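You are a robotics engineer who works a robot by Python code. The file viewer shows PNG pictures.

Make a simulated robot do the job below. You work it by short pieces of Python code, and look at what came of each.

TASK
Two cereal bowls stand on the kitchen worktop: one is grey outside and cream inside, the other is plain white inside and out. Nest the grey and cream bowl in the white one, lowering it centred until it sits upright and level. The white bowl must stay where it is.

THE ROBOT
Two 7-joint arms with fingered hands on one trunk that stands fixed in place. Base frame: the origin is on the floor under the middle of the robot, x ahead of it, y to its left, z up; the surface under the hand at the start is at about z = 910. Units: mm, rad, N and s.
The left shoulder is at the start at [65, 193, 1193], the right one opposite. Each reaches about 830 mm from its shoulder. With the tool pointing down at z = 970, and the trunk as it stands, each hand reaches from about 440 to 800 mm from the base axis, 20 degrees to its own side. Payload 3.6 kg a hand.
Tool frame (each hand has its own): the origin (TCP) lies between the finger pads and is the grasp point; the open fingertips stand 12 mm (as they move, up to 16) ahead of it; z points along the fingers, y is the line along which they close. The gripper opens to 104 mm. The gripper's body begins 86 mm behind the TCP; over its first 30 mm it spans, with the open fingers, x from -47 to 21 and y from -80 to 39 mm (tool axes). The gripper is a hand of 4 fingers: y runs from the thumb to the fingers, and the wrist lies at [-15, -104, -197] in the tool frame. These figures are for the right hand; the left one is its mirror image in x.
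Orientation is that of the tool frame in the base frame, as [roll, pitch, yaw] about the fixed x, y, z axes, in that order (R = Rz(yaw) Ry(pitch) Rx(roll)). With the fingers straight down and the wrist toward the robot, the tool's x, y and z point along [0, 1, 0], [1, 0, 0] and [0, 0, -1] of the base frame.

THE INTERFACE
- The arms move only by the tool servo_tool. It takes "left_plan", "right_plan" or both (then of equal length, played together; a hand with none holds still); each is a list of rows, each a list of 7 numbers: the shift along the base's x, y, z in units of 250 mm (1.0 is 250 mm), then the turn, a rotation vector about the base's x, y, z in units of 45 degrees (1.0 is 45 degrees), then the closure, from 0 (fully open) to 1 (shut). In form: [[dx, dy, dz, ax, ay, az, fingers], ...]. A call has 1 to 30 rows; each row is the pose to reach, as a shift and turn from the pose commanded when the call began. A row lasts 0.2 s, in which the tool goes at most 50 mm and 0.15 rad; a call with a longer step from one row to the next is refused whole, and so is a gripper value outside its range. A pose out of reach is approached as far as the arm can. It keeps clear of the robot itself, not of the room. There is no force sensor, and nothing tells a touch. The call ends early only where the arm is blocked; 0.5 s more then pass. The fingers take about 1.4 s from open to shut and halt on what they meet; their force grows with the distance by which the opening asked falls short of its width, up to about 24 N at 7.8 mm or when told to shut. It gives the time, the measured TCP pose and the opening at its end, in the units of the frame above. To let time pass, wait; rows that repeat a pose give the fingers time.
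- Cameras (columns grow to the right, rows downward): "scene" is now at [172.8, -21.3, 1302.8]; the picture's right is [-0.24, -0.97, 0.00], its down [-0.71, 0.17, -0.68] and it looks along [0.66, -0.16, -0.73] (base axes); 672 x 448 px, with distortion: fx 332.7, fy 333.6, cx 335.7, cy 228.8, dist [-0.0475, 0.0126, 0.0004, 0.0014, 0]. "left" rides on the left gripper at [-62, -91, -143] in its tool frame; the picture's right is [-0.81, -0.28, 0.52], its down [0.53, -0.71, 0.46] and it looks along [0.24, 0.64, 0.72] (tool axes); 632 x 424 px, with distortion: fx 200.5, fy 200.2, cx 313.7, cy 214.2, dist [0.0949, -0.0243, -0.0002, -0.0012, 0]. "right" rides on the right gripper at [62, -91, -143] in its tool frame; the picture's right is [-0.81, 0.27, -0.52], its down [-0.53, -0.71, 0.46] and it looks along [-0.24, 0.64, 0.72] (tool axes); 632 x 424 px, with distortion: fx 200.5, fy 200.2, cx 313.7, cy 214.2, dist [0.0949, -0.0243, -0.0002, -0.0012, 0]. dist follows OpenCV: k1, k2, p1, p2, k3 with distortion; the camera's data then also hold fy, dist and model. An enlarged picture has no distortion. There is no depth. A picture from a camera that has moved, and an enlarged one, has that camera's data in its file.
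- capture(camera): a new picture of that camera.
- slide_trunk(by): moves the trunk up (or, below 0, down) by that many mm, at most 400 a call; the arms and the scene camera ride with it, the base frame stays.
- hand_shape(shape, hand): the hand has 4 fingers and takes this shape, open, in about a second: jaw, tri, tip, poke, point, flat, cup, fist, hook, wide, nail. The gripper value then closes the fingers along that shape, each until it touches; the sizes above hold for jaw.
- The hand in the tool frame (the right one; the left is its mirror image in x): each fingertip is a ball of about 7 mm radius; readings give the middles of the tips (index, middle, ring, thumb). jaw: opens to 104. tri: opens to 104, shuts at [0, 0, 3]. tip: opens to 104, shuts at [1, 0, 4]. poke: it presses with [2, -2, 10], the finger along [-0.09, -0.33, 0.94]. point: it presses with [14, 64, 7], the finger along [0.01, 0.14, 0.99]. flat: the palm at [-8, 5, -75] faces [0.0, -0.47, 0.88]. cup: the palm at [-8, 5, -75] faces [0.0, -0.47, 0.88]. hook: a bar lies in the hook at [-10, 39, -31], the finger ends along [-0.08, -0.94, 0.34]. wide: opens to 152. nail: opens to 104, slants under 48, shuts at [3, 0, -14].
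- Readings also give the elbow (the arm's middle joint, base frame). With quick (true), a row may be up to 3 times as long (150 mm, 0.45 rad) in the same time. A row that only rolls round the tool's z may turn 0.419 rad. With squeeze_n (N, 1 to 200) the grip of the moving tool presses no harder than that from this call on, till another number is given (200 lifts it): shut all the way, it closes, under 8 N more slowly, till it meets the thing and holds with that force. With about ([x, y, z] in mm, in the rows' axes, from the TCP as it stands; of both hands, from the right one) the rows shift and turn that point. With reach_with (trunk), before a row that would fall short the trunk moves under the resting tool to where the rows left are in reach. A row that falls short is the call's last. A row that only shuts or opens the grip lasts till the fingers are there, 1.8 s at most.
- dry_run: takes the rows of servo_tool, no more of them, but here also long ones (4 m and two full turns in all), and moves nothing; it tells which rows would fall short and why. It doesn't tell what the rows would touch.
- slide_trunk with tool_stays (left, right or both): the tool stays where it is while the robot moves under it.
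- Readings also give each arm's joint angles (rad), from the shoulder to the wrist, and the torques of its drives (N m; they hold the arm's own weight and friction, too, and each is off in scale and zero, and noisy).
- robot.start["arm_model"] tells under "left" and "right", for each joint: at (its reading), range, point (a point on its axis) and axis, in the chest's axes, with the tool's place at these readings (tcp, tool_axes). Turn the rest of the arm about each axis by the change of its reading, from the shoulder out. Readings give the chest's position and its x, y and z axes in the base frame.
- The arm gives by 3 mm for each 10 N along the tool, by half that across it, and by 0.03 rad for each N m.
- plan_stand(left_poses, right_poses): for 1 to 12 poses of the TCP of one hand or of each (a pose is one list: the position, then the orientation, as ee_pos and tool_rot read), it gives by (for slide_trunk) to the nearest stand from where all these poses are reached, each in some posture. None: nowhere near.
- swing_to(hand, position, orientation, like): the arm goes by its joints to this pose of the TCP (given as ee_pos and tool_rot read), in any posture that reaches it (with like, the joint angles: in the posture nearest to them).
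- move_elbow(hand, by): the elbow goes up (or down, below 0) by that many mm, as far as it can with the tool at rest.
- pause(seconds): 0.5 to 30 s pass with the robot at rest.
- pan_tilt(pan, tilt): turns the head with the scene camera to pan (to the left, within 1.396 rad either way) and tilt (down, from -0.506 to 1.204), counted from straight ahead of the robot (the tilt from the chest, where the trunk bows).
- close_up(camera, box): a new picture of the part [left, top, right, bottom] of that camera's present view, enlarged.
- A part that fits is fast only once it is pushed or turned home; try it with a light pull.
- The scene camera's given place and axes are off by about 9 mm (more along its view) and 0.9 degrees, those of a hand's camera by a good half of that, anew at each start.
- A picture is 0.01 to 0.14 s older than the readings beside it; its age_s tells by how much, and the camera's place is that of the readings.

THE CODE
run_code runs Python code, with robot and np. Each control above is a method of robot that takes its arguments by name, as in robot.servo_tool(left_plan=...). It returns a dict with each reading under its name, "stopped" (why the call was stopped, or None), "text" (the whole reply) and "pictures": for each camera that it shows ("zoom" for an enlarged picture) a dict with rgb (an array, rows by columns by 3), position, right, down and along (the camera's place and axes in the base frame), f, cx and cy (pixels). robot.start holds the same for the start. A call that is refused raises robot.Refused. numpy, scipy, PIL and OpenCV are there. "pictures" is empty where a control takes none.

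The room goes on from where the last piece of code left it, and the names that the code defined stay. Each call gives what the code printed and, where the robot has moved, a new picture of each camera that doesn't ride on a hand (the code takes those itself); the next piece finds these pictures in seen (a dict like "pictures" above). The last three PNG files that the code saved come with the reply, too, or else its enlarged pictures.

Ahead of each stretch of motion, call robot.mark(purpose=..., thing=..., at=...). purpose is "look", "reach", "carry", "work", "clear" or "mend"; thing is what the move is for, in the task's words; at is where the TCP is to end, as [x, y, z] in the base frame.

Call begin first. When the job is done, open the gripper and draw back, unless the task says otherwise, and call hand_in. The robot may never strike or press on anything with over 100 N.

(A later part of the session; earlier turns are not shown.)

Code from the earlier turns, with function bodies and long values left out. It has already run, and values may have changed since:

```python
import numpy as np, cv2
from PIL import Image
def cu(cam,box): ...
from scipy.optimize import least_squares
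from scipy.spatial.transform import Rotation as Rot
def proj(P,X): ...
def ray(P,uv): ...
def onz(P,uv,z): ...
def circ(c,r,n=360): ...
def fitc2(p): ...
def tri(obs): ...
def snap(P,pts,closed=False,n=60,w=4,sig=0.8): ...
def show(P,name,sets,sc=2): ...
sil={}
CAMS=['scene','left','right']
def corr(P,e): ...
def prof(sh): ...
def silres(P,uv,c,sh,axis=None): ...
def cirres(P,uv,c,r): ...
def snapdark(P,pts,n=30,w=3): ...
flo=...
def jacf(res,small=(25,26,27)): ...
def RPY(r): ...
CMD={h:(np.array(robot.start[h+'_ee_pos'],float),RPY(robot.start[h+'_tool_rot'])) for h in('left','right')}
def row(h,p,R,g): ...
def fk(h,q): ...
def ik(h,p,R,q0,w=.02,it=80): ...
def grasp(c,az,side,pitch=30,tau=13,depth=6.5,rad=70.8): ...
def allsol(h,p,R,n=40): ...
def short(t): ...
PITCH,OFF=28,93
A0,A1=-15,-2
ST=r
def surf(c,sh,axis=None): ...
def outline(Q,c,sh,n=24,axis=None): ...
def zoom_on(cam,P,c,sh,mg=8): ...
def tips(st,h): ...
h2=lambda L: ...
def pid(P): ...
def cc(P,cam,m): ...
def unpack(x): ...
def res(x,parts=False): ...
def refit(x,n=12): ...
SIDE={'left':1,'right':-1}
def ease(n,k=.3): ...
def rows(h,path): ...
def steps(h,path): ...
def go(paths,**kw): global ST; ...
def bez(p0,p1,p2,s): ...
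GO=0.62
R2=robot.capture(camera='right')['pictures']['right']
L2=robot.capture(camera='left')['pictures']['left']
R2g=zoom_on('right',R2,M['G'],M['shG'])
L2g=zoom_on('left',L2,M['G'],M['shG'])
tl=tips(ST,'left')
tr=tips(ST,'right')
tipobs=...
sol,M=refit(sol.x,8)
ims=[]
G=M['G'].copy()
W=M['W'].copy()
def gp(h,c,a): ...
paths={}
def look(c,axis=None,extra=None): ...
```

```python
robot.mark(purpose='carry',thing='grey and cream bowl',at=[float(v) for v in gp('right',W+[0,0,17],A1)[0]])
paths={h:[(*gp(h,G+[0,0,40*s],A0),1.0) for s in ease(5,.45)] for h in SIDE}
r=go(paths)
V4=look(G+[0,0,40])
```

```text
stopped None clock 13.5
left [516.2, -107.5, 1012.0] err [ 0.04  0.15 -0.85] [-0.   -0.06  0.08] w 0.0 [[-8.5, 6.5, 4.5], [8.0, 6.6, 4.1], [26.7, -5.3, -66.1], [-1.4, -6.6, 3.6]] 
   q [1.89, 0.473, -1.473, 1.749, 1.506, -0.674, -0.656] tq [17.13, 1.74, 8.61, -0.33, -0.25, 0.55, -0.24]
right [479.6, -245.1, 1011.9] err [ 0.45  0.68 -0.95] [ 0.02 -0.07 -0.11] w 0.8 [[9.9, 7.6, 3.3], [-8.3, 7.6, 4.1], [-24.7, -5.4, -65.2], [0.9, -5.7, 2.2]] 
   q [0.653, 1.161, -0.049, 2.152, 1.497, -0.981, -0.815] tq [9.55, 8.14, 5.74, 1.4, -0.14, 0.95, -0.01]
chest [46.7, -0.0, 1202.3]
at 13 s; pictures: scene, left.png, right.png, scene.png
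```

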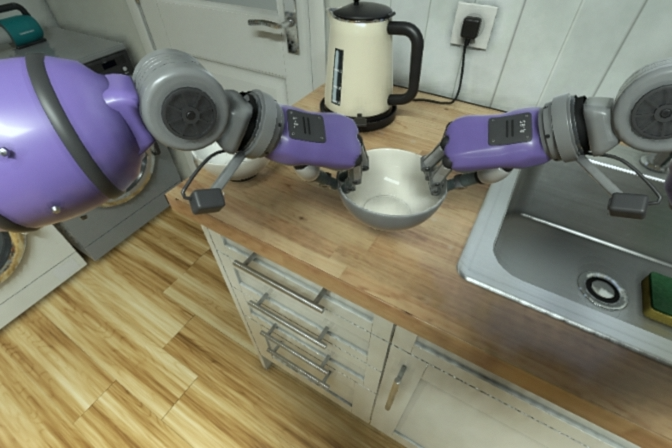

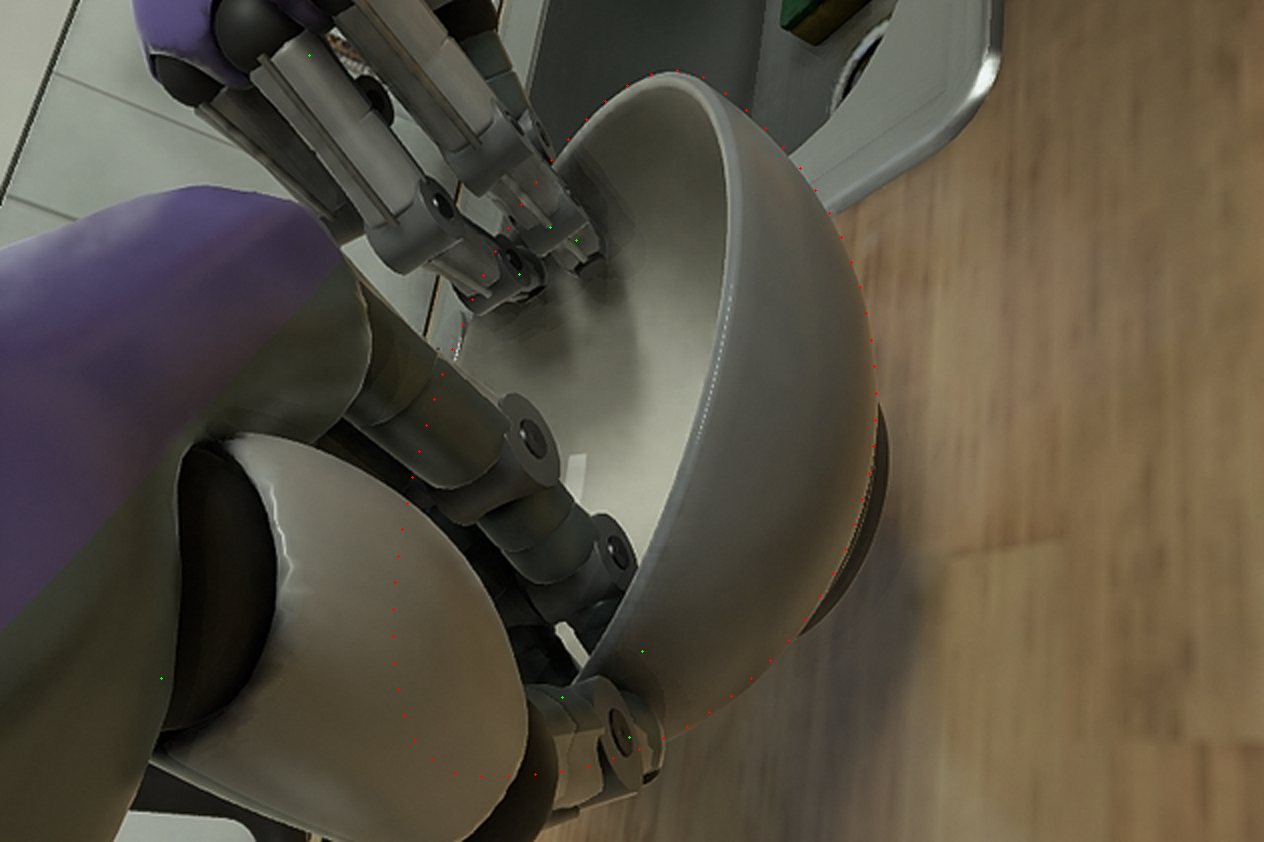

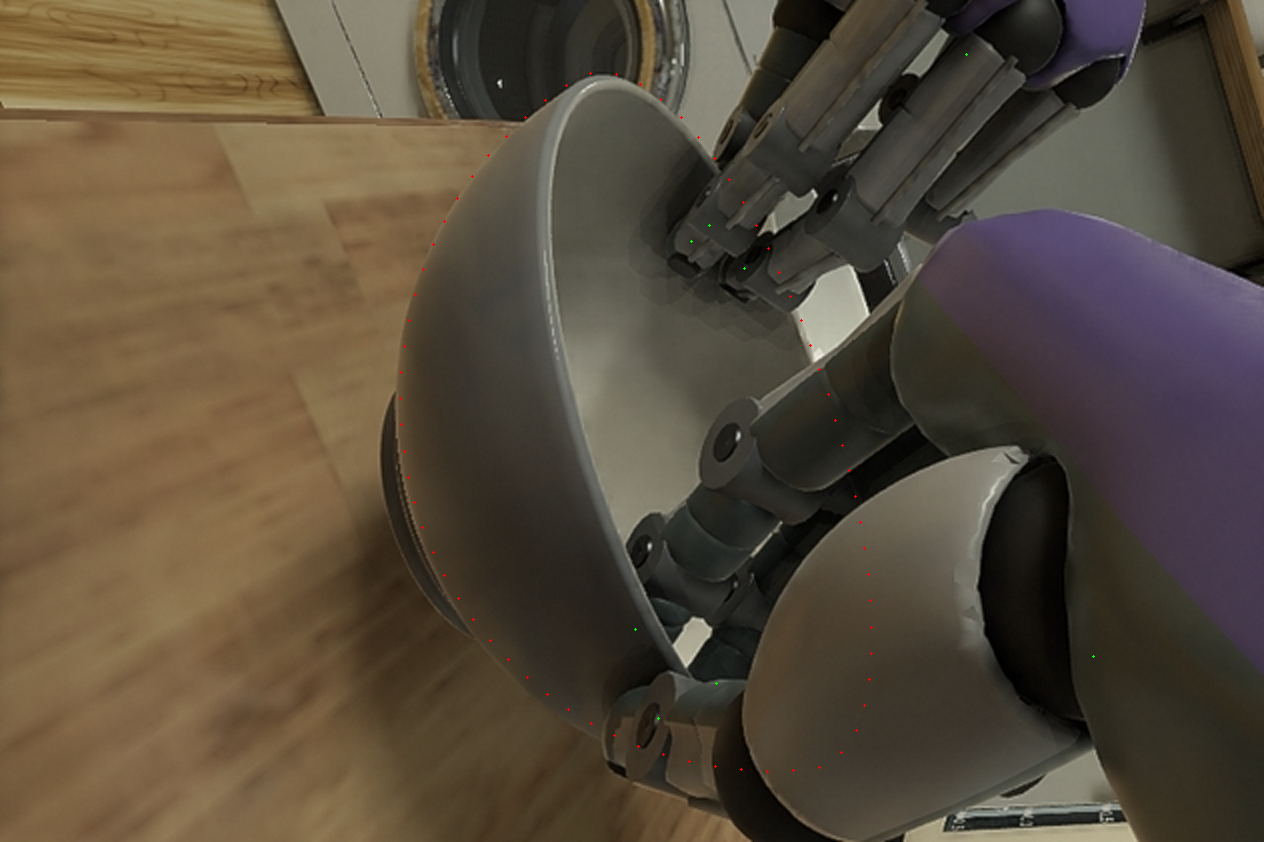

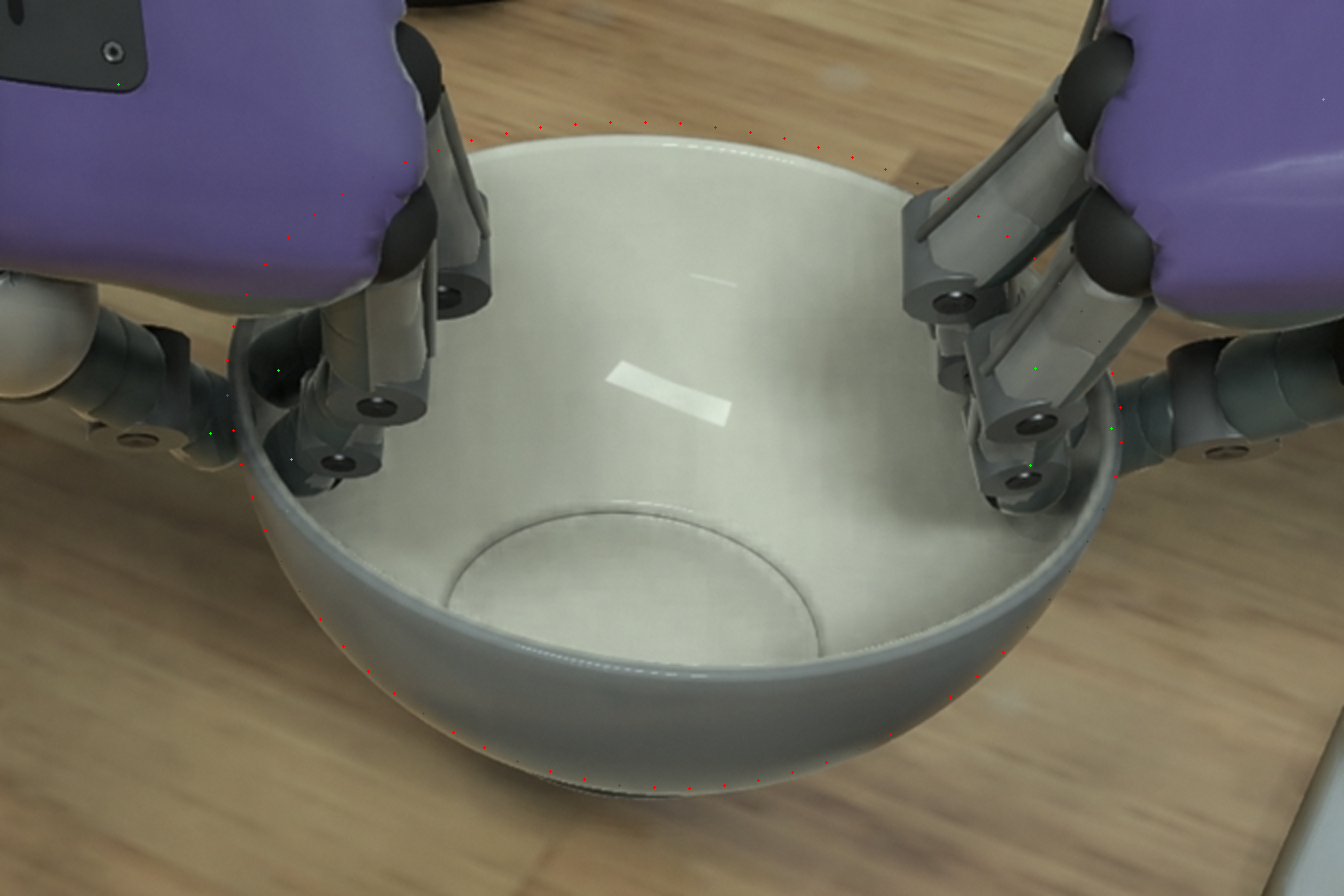

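```python
def fitbowl(S,F,c0,sh,free_axis=True):
    def rs(x):
        ax=x[3:5]/100;r=[]
        for P,cam,uv in S:
            Q=corr(P,M['E'][cam]);r.append(silres(Q,uv,x[:3],sh,ax))
        Rm=Rot.from_rotvec([ax[0],ax[1],0]).as_matrix()
        for P,cam,uv in F:
            Q=corr(P,M['E'][cam]);d=ray(Q,uv)@Rm;o=(Q['position']-x[:3])@Rm;X=o+d*((-M['fl'][0]-o[2])/d[:,2])[:,None];r.append(np.hypot(X[:,0],X[:,1])-M['fl'][1])
        if not free_axis: r.append(x[3:5]*100)
        return np.concatenate(r)
    s=least_squares(rs,np.r_[c0,0,0],loss='soft_l1',f_scale=.4,jac=jacf(rs,()))
    print('centre',s.x[:3],'tilt deg about x,y',np.degrees(s.x[3:]/100),'rms',np.sqrt(np.mean(s.fun**2)).round(2));return s.x[:3],s.x[3:]/100
sn=lambda Z,p,n=25,w=3: snap(Z,h2(p),False,n,w)
Zs,Zl,Zr=V4['scene'],V4['left'],V4['right']
S=[(Zs,'scene',sn(Zs,[(480,150),(560,138),(640,134),(760,145),(890,184)])),(Zs,'scene',sn(Zs,[(1112,500),(1050,605),(960,700),(850,760),(720,793)])),(Zs,'scene',sn(Zs,[(520,768),(420,715),(330,635),(262,530)])),
   (Zl,'left',sn(Zl,[(565,150),(620,95),(675,72),(730,100),(800,172),(855,280),(877,390)])),(Zl,'left',sn(Zl,[(795,642),(740,695),(680,733)],12)),
   (Zr,'right',sn(Zr,[(397,380),(420,275),(475,175),(540,108),(603,75),(660,100),(708,155)])),(Zr,'right',sn(Zr,[(595,732),(530,695),(478,642)],12))]
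F=[(Zs,'scene',snapdark(Zs,h2([(450,595),(500,540),(610,512),(720,530),(790,585),(819,650)])))]
c4,ax4=fitbowl(S,F,G+[0,0,40],M['shG'])
def bez3(a,b,c,d,s): return (1-s)**3*a+3*s*(1-s)**2*b+3*s*s*(1-s)*c+s**3*d
dl=W-G
cp=[G+[0,0,40],G+.15*dl+[0,0,110],W+[0,0,150],W+[0,0,44]]
ss=np.linspace(0,1,400);cur=np.array([bez3(*cp,s) for s in ss]);al=np.r_[0,np.cumsum(np.linalg.norm(np.diff(cur,axis=0),axis=1))];print('len',al[-1])
e=ease(18,.35);cs=[np.array([np.interp(s*al[-1],al,cur[:,k]) for k in range(3)]) for s in e]
body=np.vstack([surf(np.zeros(3),M['shG'])[::7],circ([0,0,-68],35,60)]);rimW=circ(W-[0,0,2],72.5,120)
from scipy.spatial import cKDTree
print([round(cKDTree(body+c).query(rimW)[0].min()-2) for c in cs]);print(np.array(cs)[:,2])
paths={h:[(*gp(h,c,A0+(A1-A0)*s),1.0) for c,s in zip(cs,e)] for h in SIDE}
print([steps(h,paths[h]) for h in SIDE])
print(short(robot.dry_run(**{h+'_plan':rows(h,paths[h]+[(*gp(h,W+[0,0,14],A1),1.0)]) for h in SIDE})['text']))
```

```text
centre [ 501.81 -178.05 1017.85] tilt deg about x,y [0.71 1.08] rms 0.4
len 356.00187756159295
[159, 155, 146, 134, 119, 102, 86, 71, 54, 42, 40, 37, 30, 24, 25, 18, 13, 12]
[1022.25 1029.59 1039.69 1050.67 1061.15 1070.29 1077.63 1083.16 1086.9
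 1088.72 1088.3  1085.01 1077.88 1066.23 1051.18 1036.88 1027.3  1024.01]
[(np.float64(25.774800228252975), 0.016880362121907123), (np.float64(27.212887603483413), 0.01688036212190719)]
every row is in reach
at 13 s; pictures: scene
```

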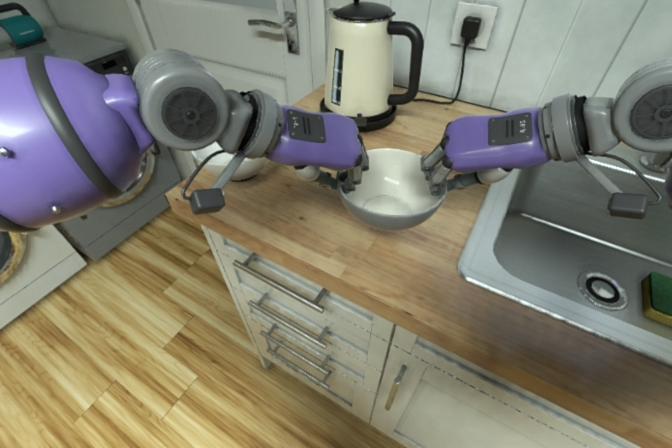

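```python
cp=[G+[0,0,40],G+.15*dl+[0,0,112],W+[0,0,152],W+[0,0,48]]
cur=np.array([bez3(*cp,s) for s in ss]);al=np.r_[0,np.cumsum(np.linalg.norm(np.diff(cur,axis=0),axis=1))]
e=ease(19,.38);cs=[np.array([np.interp(s*al[-1],al,cur[:,k]) for k in range(3)]) for s in e]
paths={h:[(*gp(h,c,A0+(A1-A0)*s),1.0) for c,s in zip(cs,e)] for h in SIDE}
r=go(paths)
def look2(c,cw,axis=None):
    out={}
    for cam in('left','right','scene'):
        P=robot.capture(camera=cam)['pictures'][cam];Q=corr(P,M['E'][cam]);o=np.vstack([outline(Q,c,M['shG']),outline(Q,cw,M['shW'])]);mg=12
        Z=robot.close_up(camera=cam,box=[int(o[:,0].min()-mg),int(o[:,1].min()-mg),int(o[:,0].max()+mg),int(o[:,1].max()+mg)])['pictures']['zoom'];out[cam]=Z;Q=corr(Z,M['E'][cam])
        show(Z,cam+'.png',[(outline(Q,c,M['shG'],70,axis),(255,0,0)),(proj(Q,np.vstack([tips(ST,'left'),tips(ST,'right')])),(0,255,0)),(outline(Q,cw,M['shW'],70),(0,0,255))])
    return out
V5=look2(W+[0,0,46.5],W)
```

```text
stopped None clock 17.8
left [722.0, 104.7, 1021.6] err [0.58 0.24 0.29] [-0.26 -0.32 -0.19] w 0.0 [[-8.5, 6.5, 4.5], [10.4, 7.0, 3.5], [24.9, -4.8, -66.2], [-0.3, -6.6, 2.8]] 
   q [1.848, 0.436, -1.164, 0.791, 1.957, -1.03, -1.548] tq [20.18, 2.71, 5.94, 0.93, 0.13, 0.45, -0.28]
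right [715.9, -38.0, 1020.9] err [-0.53  0.45 -0.41] [-0.02  0.18  0.25] w 0.6 [[8.5, 8.6, 4.1], [-8.4, 6.8, 3.5], [-25.0, -3.8, -65.4], [0.9, -5.7, 2.2]] 
   q [1.646, 0.234, -0.651, 0.93, 1.309, -1.141, -1.276] tq [22.45, 1.34, 4.15, 5.54, 0.01, 0.99, 0.13]
chest [46.7, 0.2, 1202.3]
at 18 s; pictures: scene, left.png, right.png, scene.png
```

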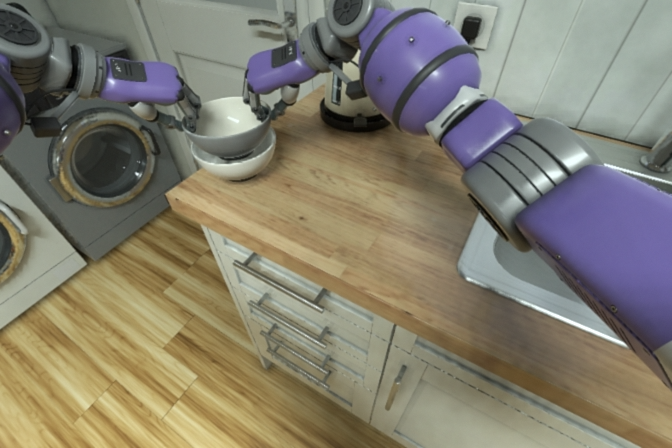

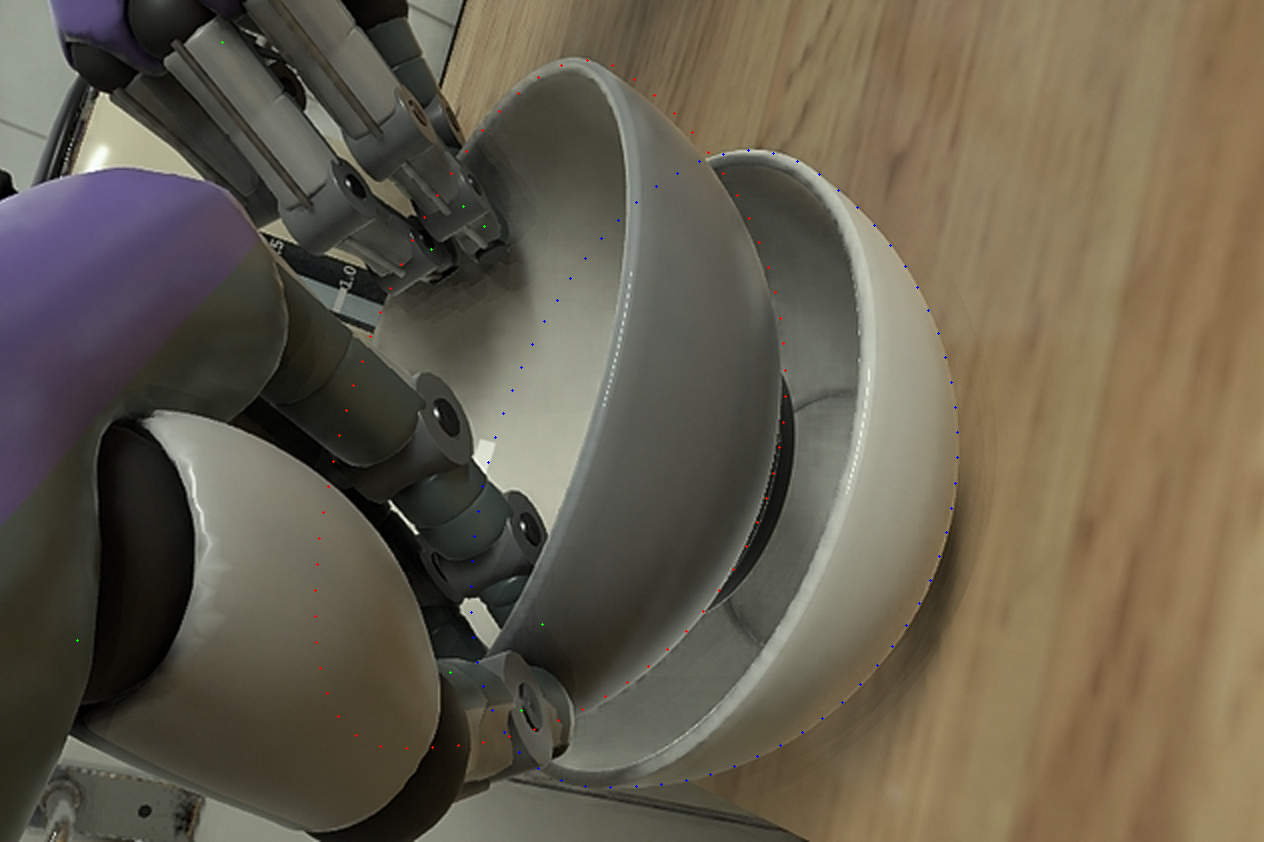

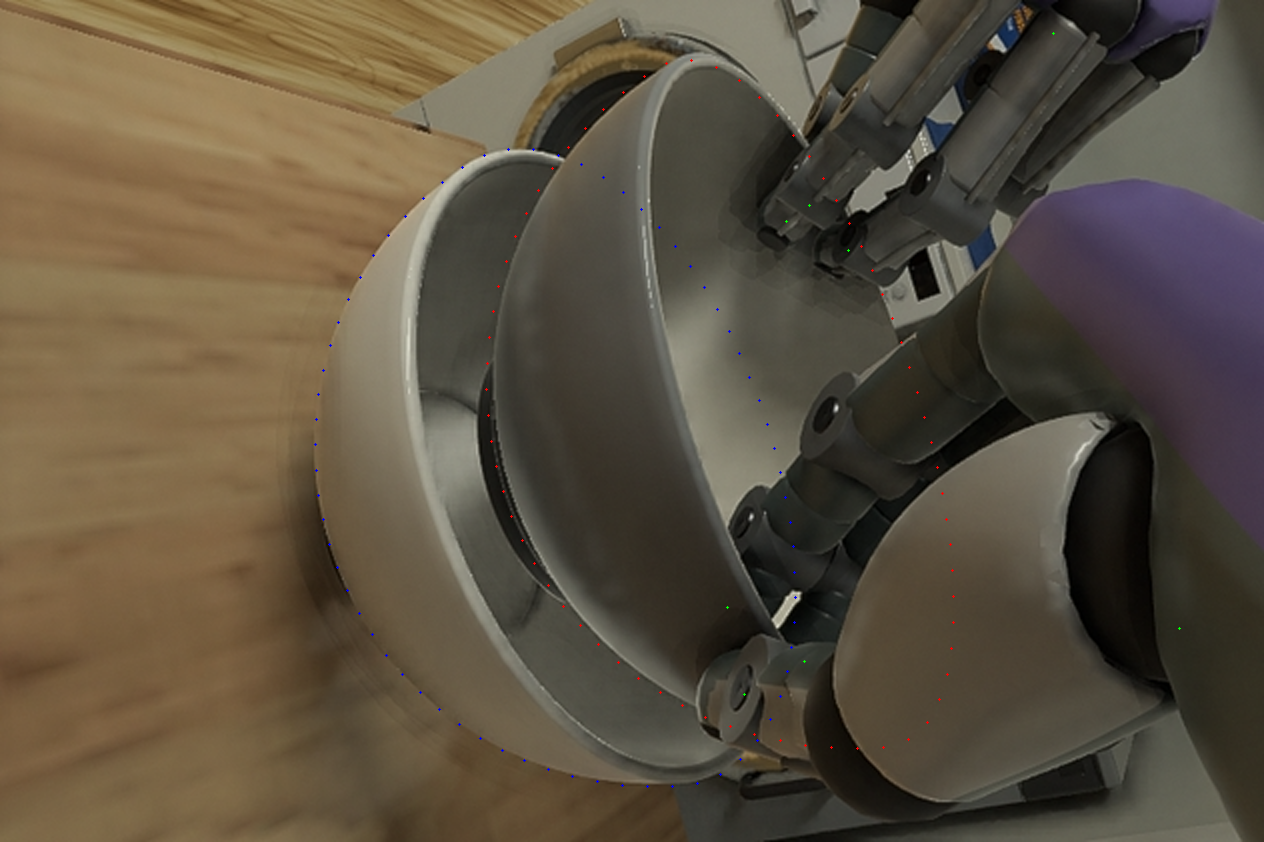

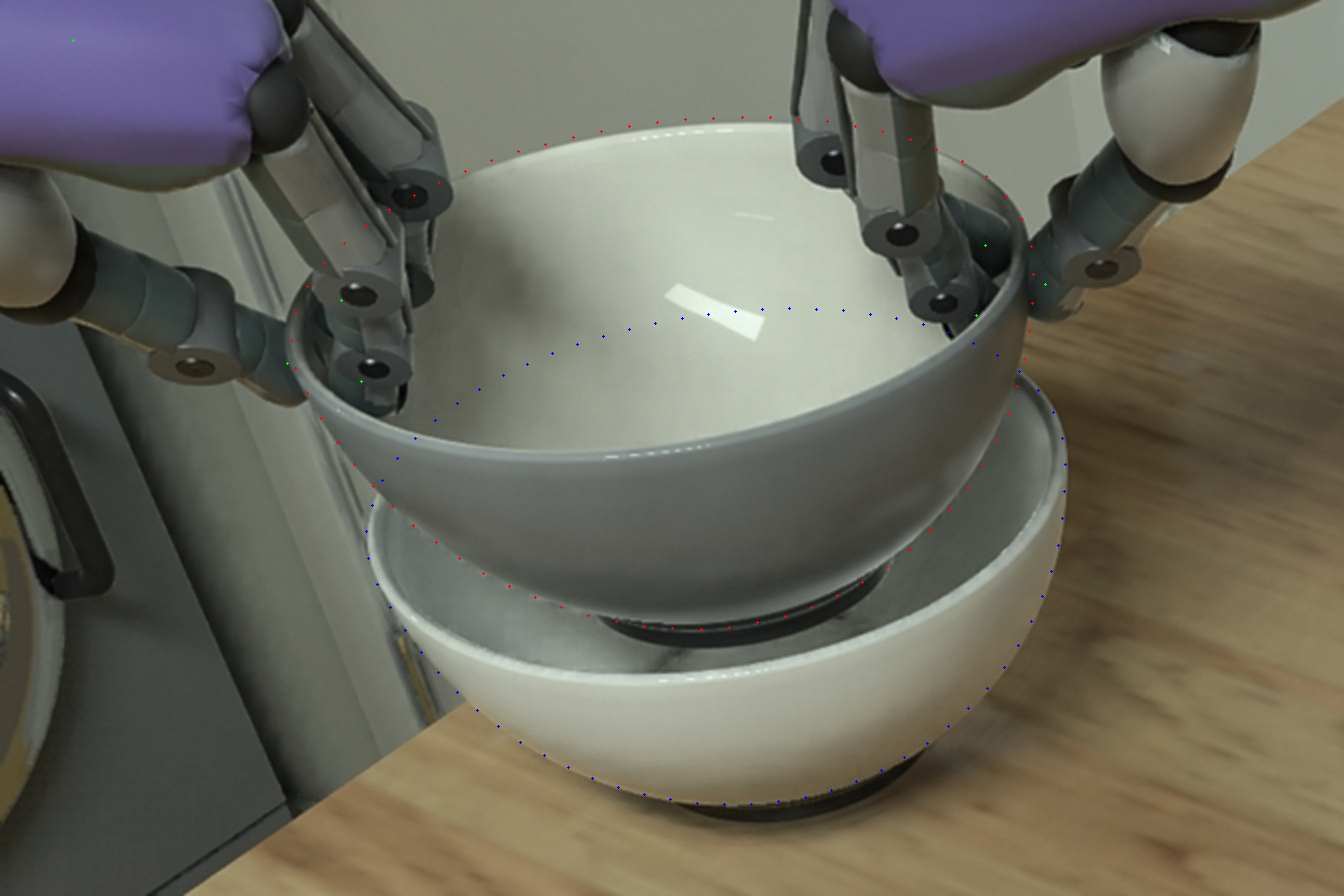

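```python
Zs,Zl,Zr=V5['scene'],V5['left'],V5['right']
Sg=[(Zs,'scene',sn(Zs,[(465,178),(560,146),(660,127),(785,123)])),(Zs,'scene',sn(Zs,[(1027,325),(1005,405),(960,490),(900,550)])),(Zs,'scene',sn(Zs,[(590,612),(490,578),(400,505),(315,415)])),
   (Zl,'left',sn(Zl,[(470,142),(520,88),(575,58),(630,85),(700,155),(755,255),(780,365)])),(Zl,'left',sn(Zl,[(700,617),(640,676),(585,710)],12)),
   (Zr,'right',sn(Zr,[(494,355),(512,265),(565,162),(635,88),(700,54),(755,80),(798,130)])),(Zr,'right',sn(Zr,[(690,702),(630,662),(572,608)],12))]
cg,axg=fitbowl(Sg,[],W+[0,0,47],M['shG'])
Sw=[(Zs,'scene',sn(Zs,[(1030,380),(1060,425),(1066,490),(1040,610),(985,693),(930,742)])),(Zs,'scene',sn(Zs,[(660,798),(560,764),(470,704),(400,618),(368,550),(374,500)])),
   (Zl,'left',sn(Zl,[(715,156),(760,150),(820,174),(900,260),(948,370),(957,480),(925,595),(850,692),(740,762),(620,787),(555,780)],50)),
   (Zr,'right',sn(Zr,[(730,765),(660,784),(560,772),(460,722),(380,640),(352,595)])),(Zr,'right',sn(Zr,[(320,505),(317,420),(340,320),(400,222),(470,163),(515,149),(555,155)]))]
cw,_=fitbowl(Sw,[],W,M['shW'],False);fitbowl(Sw,[],W,M['shW'],True)
for cam in CAMS:
    print(cam);fitbowl([s for s in Sg if s[1]==cam],[],cg,M['shG']);fitbowl([s for s in Sw if s[1]==cam],[],W,M['shW'],False)
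for cam,Z in V5.items():
    Q=corr(Z,M['E'][cam]);Rm=Rot.from_rotvec([*axg,0])
    show(Z,cam+'.png',[(outline(Q,cg,M['shG'],90,axg),(255,0,0)),(proj(Q,Rm.apply(circ([0,0,-2.2],72.3,90))+cg),(255,255,0)),(outline(Q,cw,M['shW'],90),(0,0,255)),(proj(Q,circ(cw-[0,0,2.2],70.6,90)),(0,255,255))])
```

```text
centre [ 723.39   33.48 1027.12] tilt deg about x,y [-0.19  1.85] rms 0.3
centre [722.65  32.88 979.81] tilt deg about x,y [-0.  0.] rms 0.39
centre [722.65  32.88 979.79] tilt deg about x,y [-0.57  0.32] rms 0.39
scene
centre [ 723.78   33.28 1026.85] tilt deg about x,y [0.03 1.75] rms 0.2
centre [722.08  32.39 980.07] tilt deg about x,y [-0. -0.] rms 0.17
left
centre [ 723.46   34.3  1027.3 ] tilt deg about x,y [-0.09  2.52] rms 0.2
centre [722.25  33.83 980.8 ] tilt deg about x,y [0. 0.] rms 0.2
right
centre [ 723.2    33.77 1026.98] tilt deg about x,y [-1.76  3.95] rms 0.05
centre [723.12  33.83 979.08] tilt deg about x,y [0. 0.] rms 0.23
at 18 s; pictures: left.png, right.png, scene.png
```

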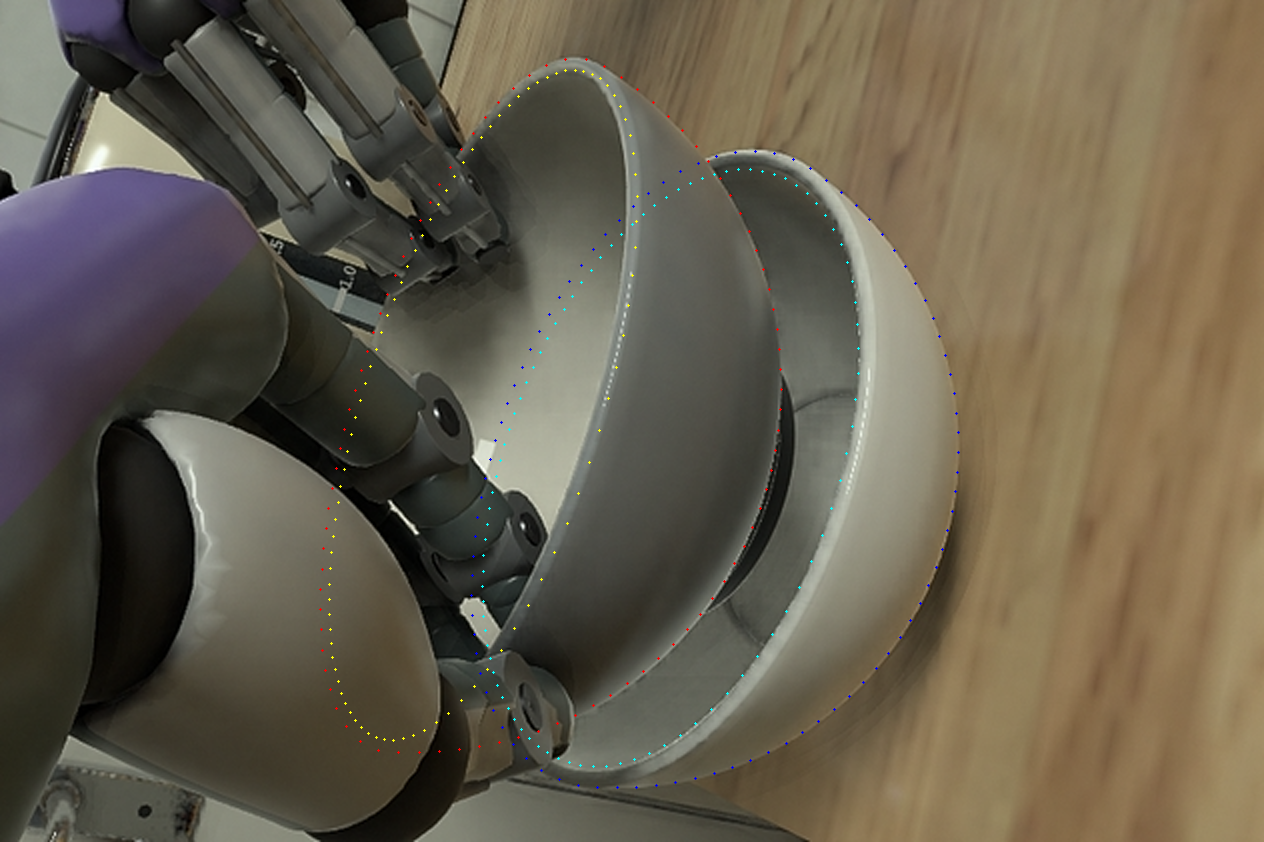

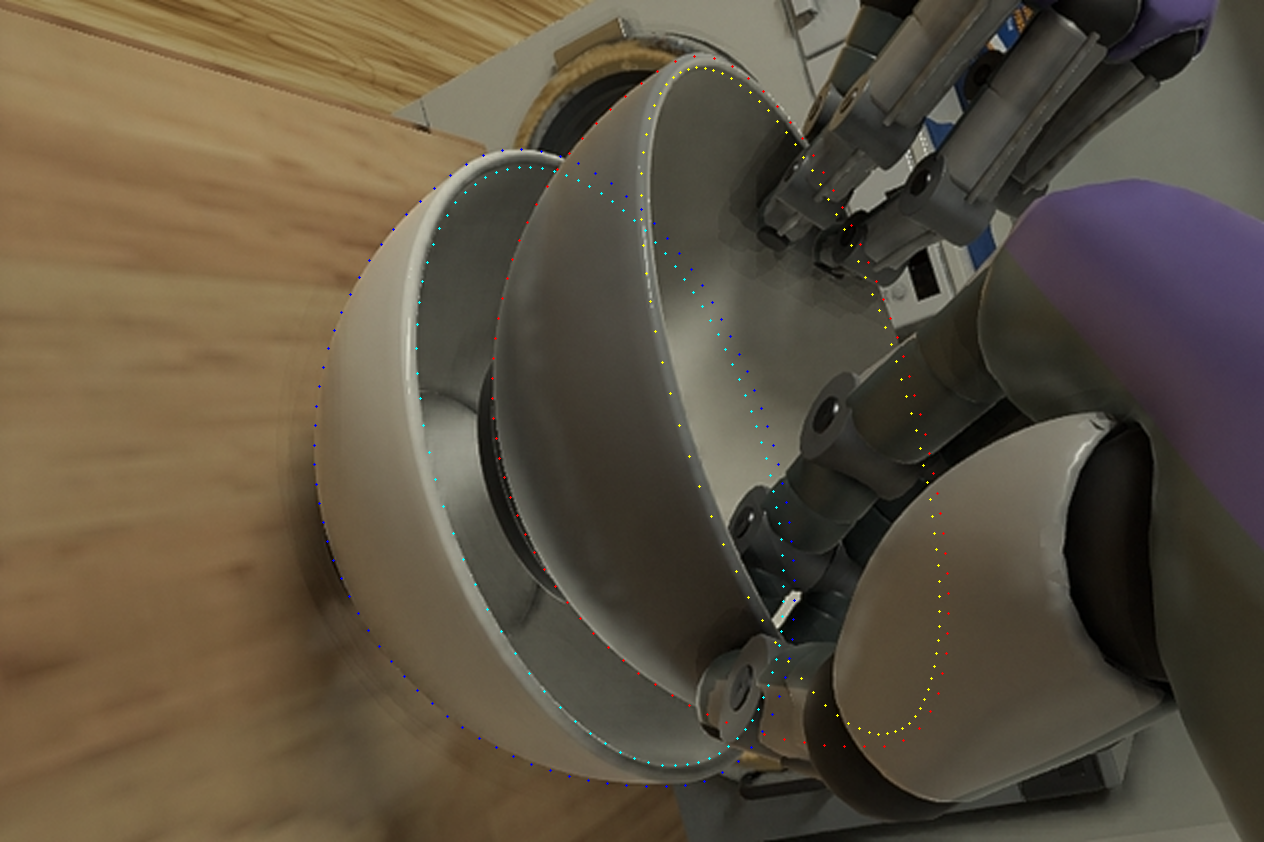

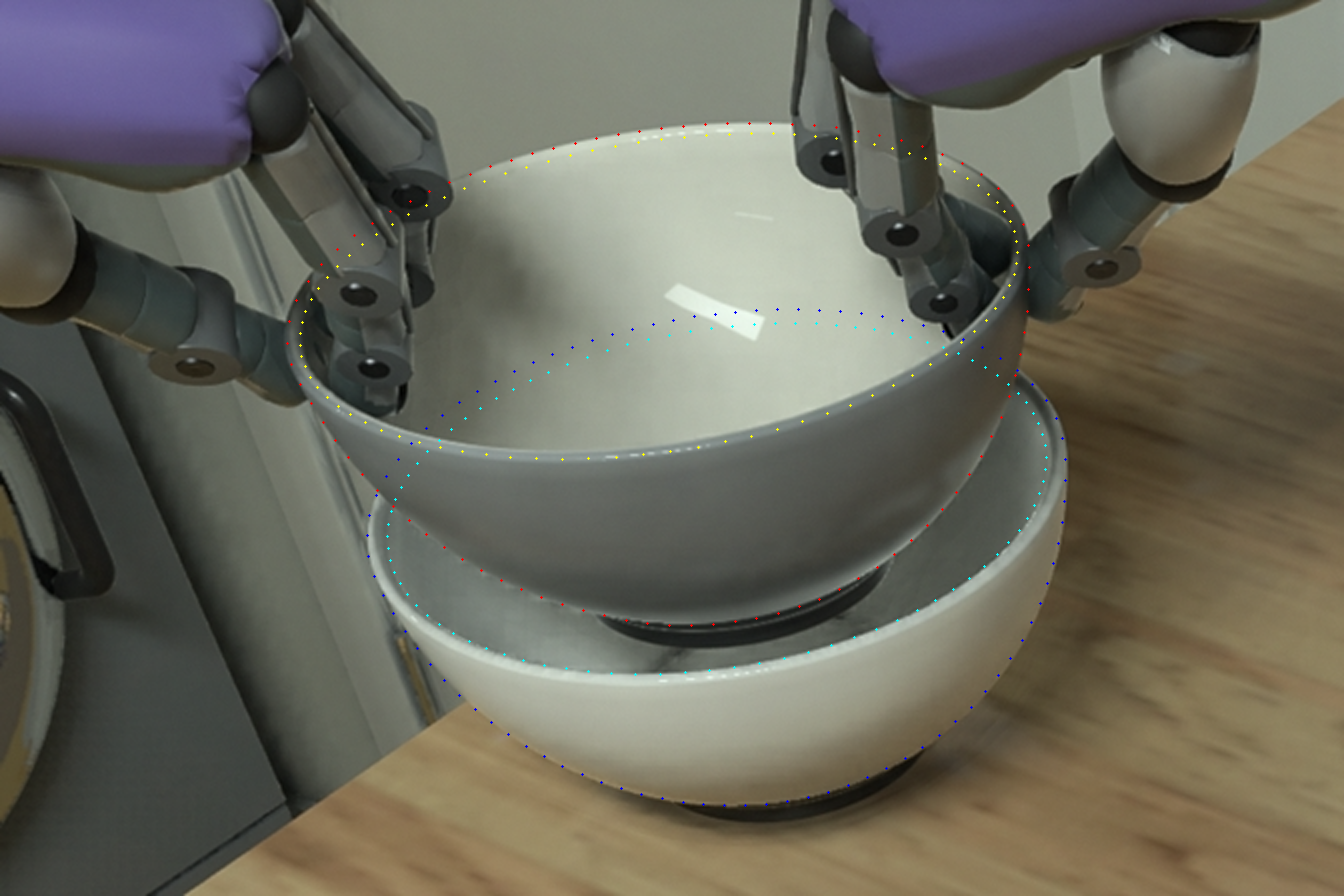

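```python
tq0={h:np.array(ST[h+'_joint torques']) for h in SIDE}
def rigid(c_from,c_to,rv,ss,g=1.0,rot_s=None):
    out={}
    for h in SIDE:
        p0,Ra=CMD[h];out[h]=[]
        for i,s in enumerate(ss):
            k=s if rot_s is None else rot_s[i]
            dR=Rot.from_rotvec(np.array(rv)*k);c=c_from+(c_to-c_from)*[k,k,s]
            out[h].append((c+dR.apply(p0-c_from),dR*Ra,g))
    return out
tgt=cw+[0,0,16.8]
ss=[.10,.32,.55,.73,.85,.93,.98,1.0]
r=go(rigid(cg,tgt,[-axg[0]*0,-axg[1],0],ss,1.0,[.2,.55,.85,1,1,1,1,1]))
for h in SIDE: print(h,np.array(ST[h+'_joint torques'])-tq0[h])
V6=look2(tgt,cw)
```

```text
stopped None clock 19.5
left [719.8, 103.8, 997.0] err [-1.06 -0.07  6.26] [-0.47 -0.47  0.12] w 0.0 [[-8.5, 6.5, 4.5], [10.4, 7.0, 3.5], [24.9, -4.8, -66.2], [-0.3, -7.2, 2.2]] 
   q [1.808, 0.463, -1.201, 0.841, 1.988, -0.948, -1.585] tq [13.86, 2.62, 2.89, 0.49, -0.54, -0.41, -0.18]
right [714.7, -38.3, 995.5] err [-1.17  0.75  4.92] [ 0.43 -0.4   0.17] w 0.4 [[8.5, 8.6, 4.1], [-7.6, 6.9, 3.4], [-25.0, -3.8, -65.4], [-0.1, -6.3, 2.0]] 
   q [1.574, 0.251, -0.642, 0.983, 1.297, -1.079, -1.309] tq [15.59, 2.0, 2.21, 2.39, -0.74, -0.54, 0.13]
chest [45.6, 0.1, 1201.0]
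left [-6.32 -0.09 -3.05 -0.44 -0.67 -0.86  0.1 ]
right [-6.86  0.66 -1.94 -3.15 -0.75 -1.53  0.  ]
at 20 s; pictures: scene, left.png, right.png, scene.png
```

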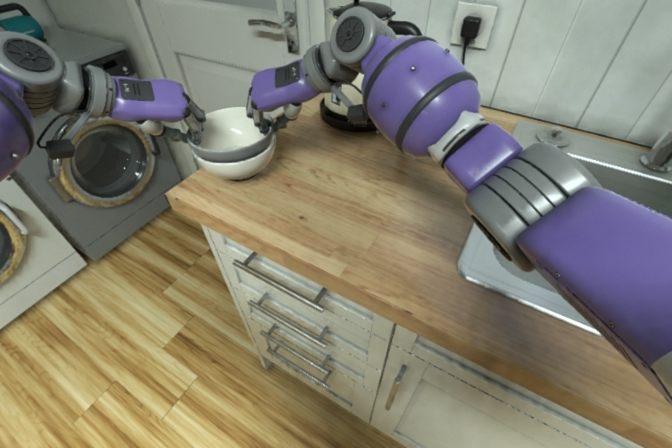

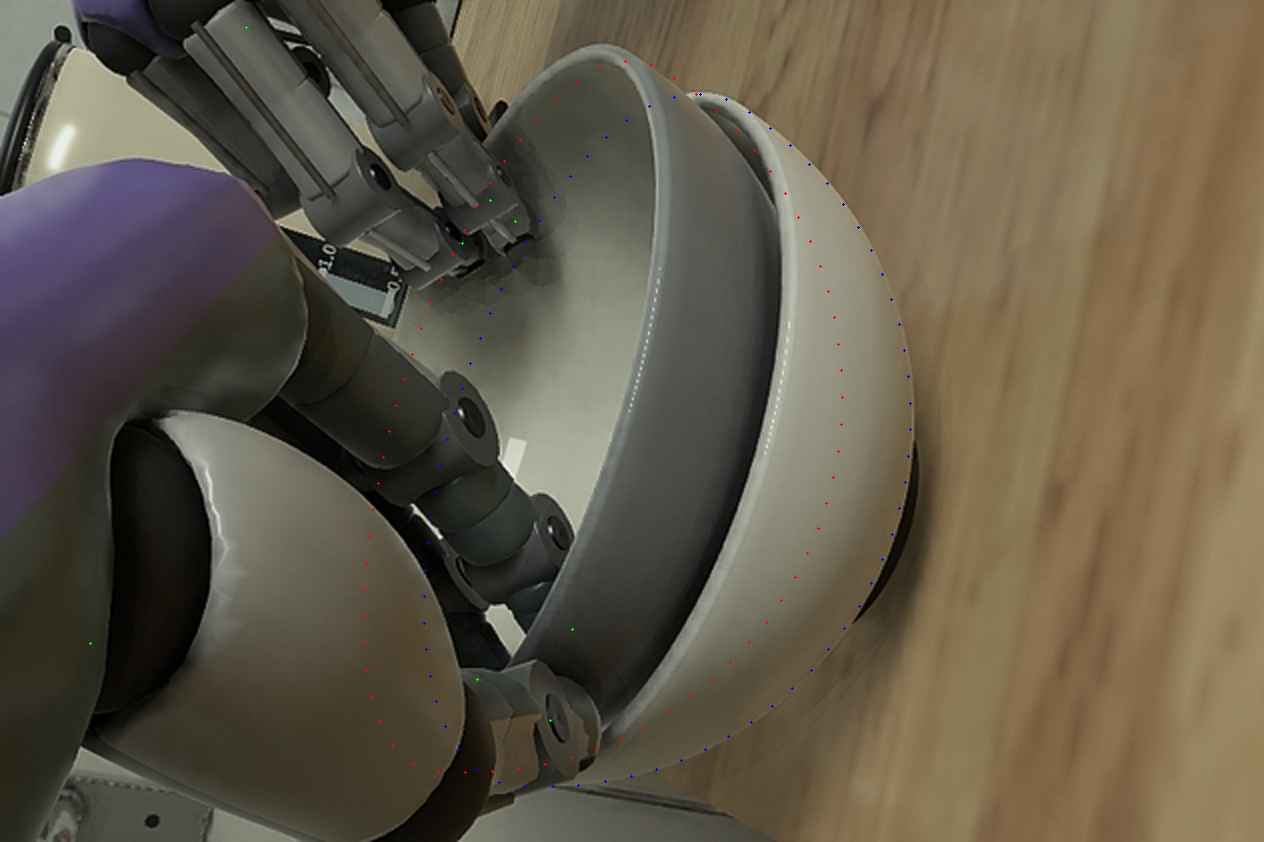

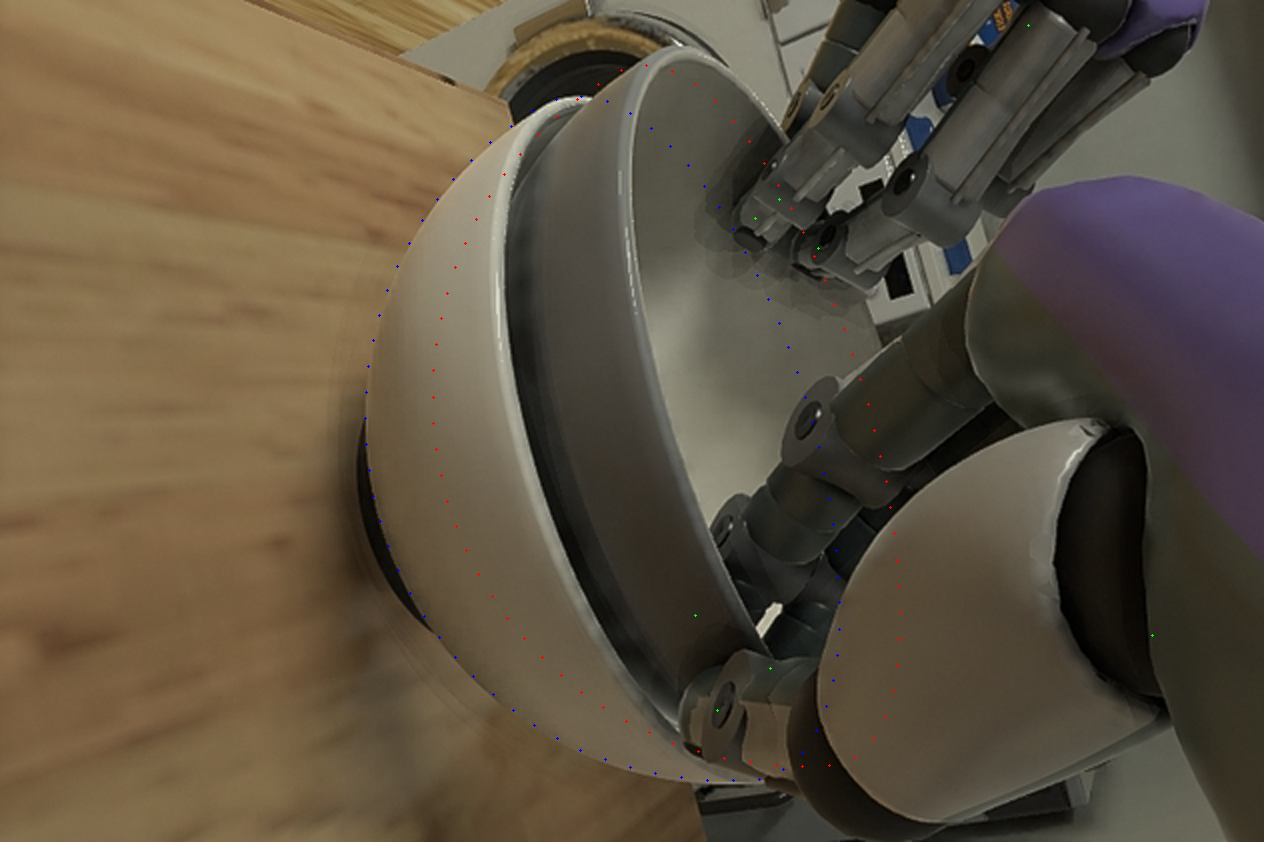

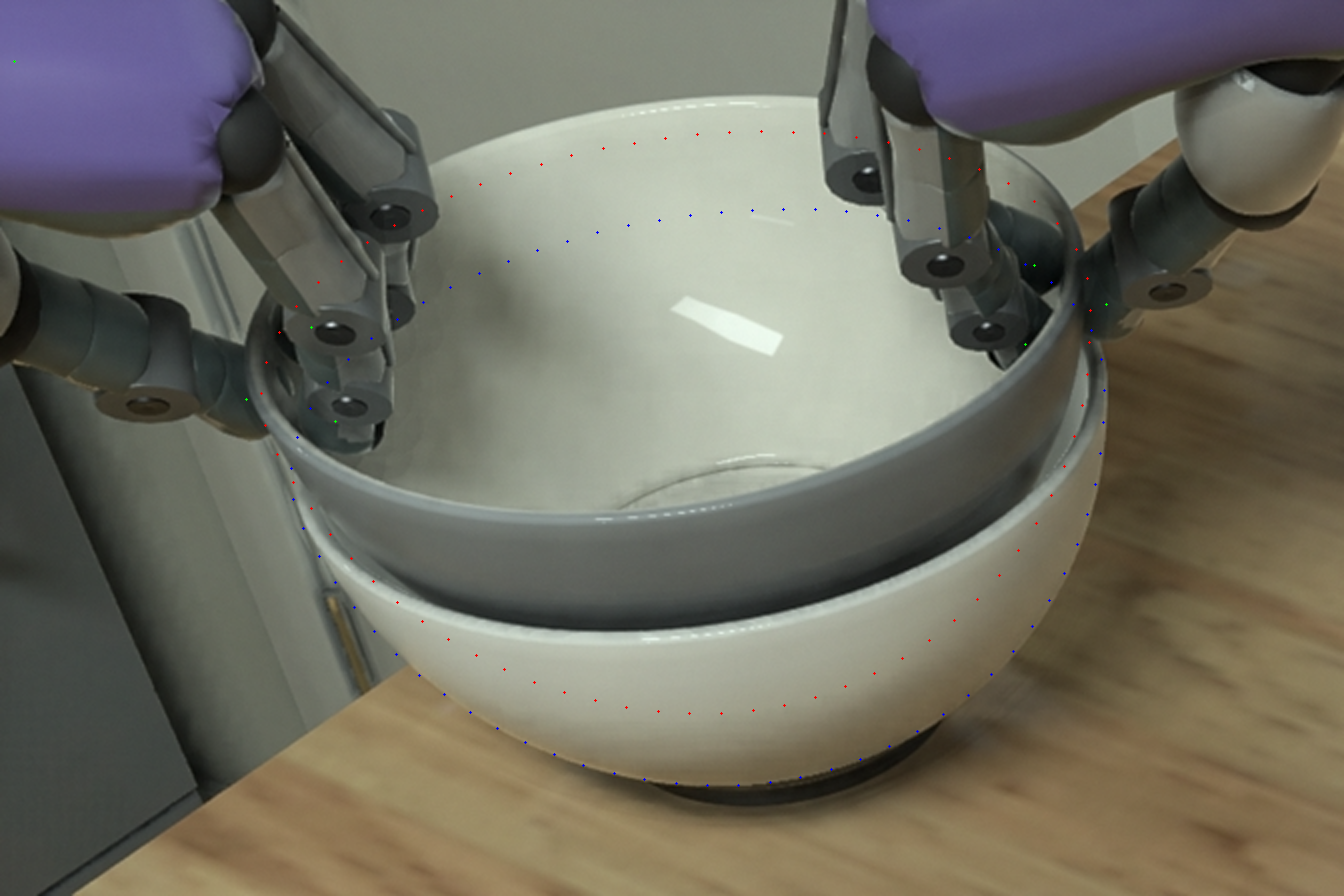

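```python
Zs,Zl,Zr=V6['scene'],V6['left'],V6['right']
Sg=[(Zs,'scene',sn(Zs,[(435,160),(540,125),(660,101),(810,97)])),(Zs,'scene',sn(Zs,[(1005,148),(1050,185),(1078,235)],10)),(Zs,'scene',sn(Zs,[(290,470),(275,445),(262,425)],5)),
   (Zl,'left',sn(Zl,[(505,108),(550,66),(605,44),(650,65),(682,91)])),
   (Zr,'right',sn(Zr,[(598,92),(640,62),(685,46),(735,72),(778,125)]))]
# near rim of the grey bowl against its cream inside
near=[(Zs,'scene',sn(Zs,[(380,477),(480,503),(600,511),(740,494),(860,456),(980,388)])),(Zl,'left',sn(Zl,[(648,110),(654,220),(634,360),(596,480)])),(Zr,'right',sn(Zr,[(700,500),(665,400),(640,280),(634,150)]))]
def fitrim(S,Nr,c0):
    def rs(x):
        ax=x[3:5]/100;r=[silres(corr(P,M['E'][cam]),uv,x[:3],M['shG'],ax) for P,cam,uv in S]
        Rm=Rot.from_rotvec([ax[0],ax[1],0]).as_matrix();C=circ([0,0,-2.1],72.4,1440)
        for P,cam,uv in Nr:
            Q=corr(P,M['E'][cam]);d=ray(Q,uv)@Rm;o=(Q['position']-x[:3])@Rm;V=C-o;V=V[np.linalg.norm(V,axis=1)<np.linalg.norm(o)+10]
            r.append(np.sqrt(np.maximum(((V*V).sum(1)[None]-(d@V.T)**2).min(1),0))-2.1)
        return np.concatenate(r)
    s=least_squares(rs,np.r_[c0,0,0],loss='soft_l1',f_scale=.4,jac=jacf(rs,()))
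    print('grey',s.x[:3],'tilt',np.degrees(s.x[3:]/100),'rms',np.sqrt(np.mean(s.fun**2)).round(2));return s.x[:3],s.x[3:]/100
cg6,ax6=fitrim(Sg,near,cw+[0,0,23])
Sw=[(Zs,'scene',sn(Zs,[(1102,350),(1106,420),(1085,525),(1020,642),(945,718)])),(Zs,'scene',sn(Zs,[(640,781),(520,738),(420,675),(340,585),(297,505)])),
   (Zl,'left',sn(Zl,[(705,93),(760,118),(840,195),(895,305),(914,430)])),(Zl,'left',sn(Zl,[(850,627),(770,710),(680,760),(600,782)])),
   (Zr,'right',sn(Zr,[(690,781),(600,760),(510,712),(440,642)])),(Zr,'right',sn(Zr,[(366,410),(385,285),(440,193),(510,127),(575,97)]))]
cw6,_=fitbowl(Sw,[],cw,M['shW'],False)
print('offset',cg6-cw6)
for h in SIDE:
    t=tips(ST,h)[3];print(h,t,'gap thumb-white rim',np.hypot(np.hypot(*(t-cw6)[:2])-72.5,t[2]-cw6[2]+2.1)-9.1)
Q=corr(Zs,M['E']['scene']);show(Zs,'scene.png',[(proj(Q,Rot.from_rotvec([*ax6,0]).apply(circ([0,0,-2.1],72.4,90))+cg6),(255,255,0)),(proj(Q,circ(cw6-[0,0,2.1],72.6,90)),(0,0,255))])
for nm,box in(('a.png',[172,120,212,160]),('b.png',[255,112,295,152])):
    Image.fromarray(robot.close_up(camera='scene',box=box)['pictures']['zoom']['rgb']).resize((1344,896),Image.BICUBIC).save(nm)
```

```text
grey [ 721.95   33.1  1003.83] tilt [-0.53 -0.66] rms 0.51
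centre [722.84  32.56 979.12] tilt deg about x,y [-0.  0.] rms 0.31
offset [-0.89  0.53 24.71]
left [720.57 110.46 993.56] gap thumb-white rim 8.30193129948909
right [715.34 -44.2  992.59] gap thumb-white rim 7.14126477749649
at 20 s; pictures: scene.png, a.png, b.png
```

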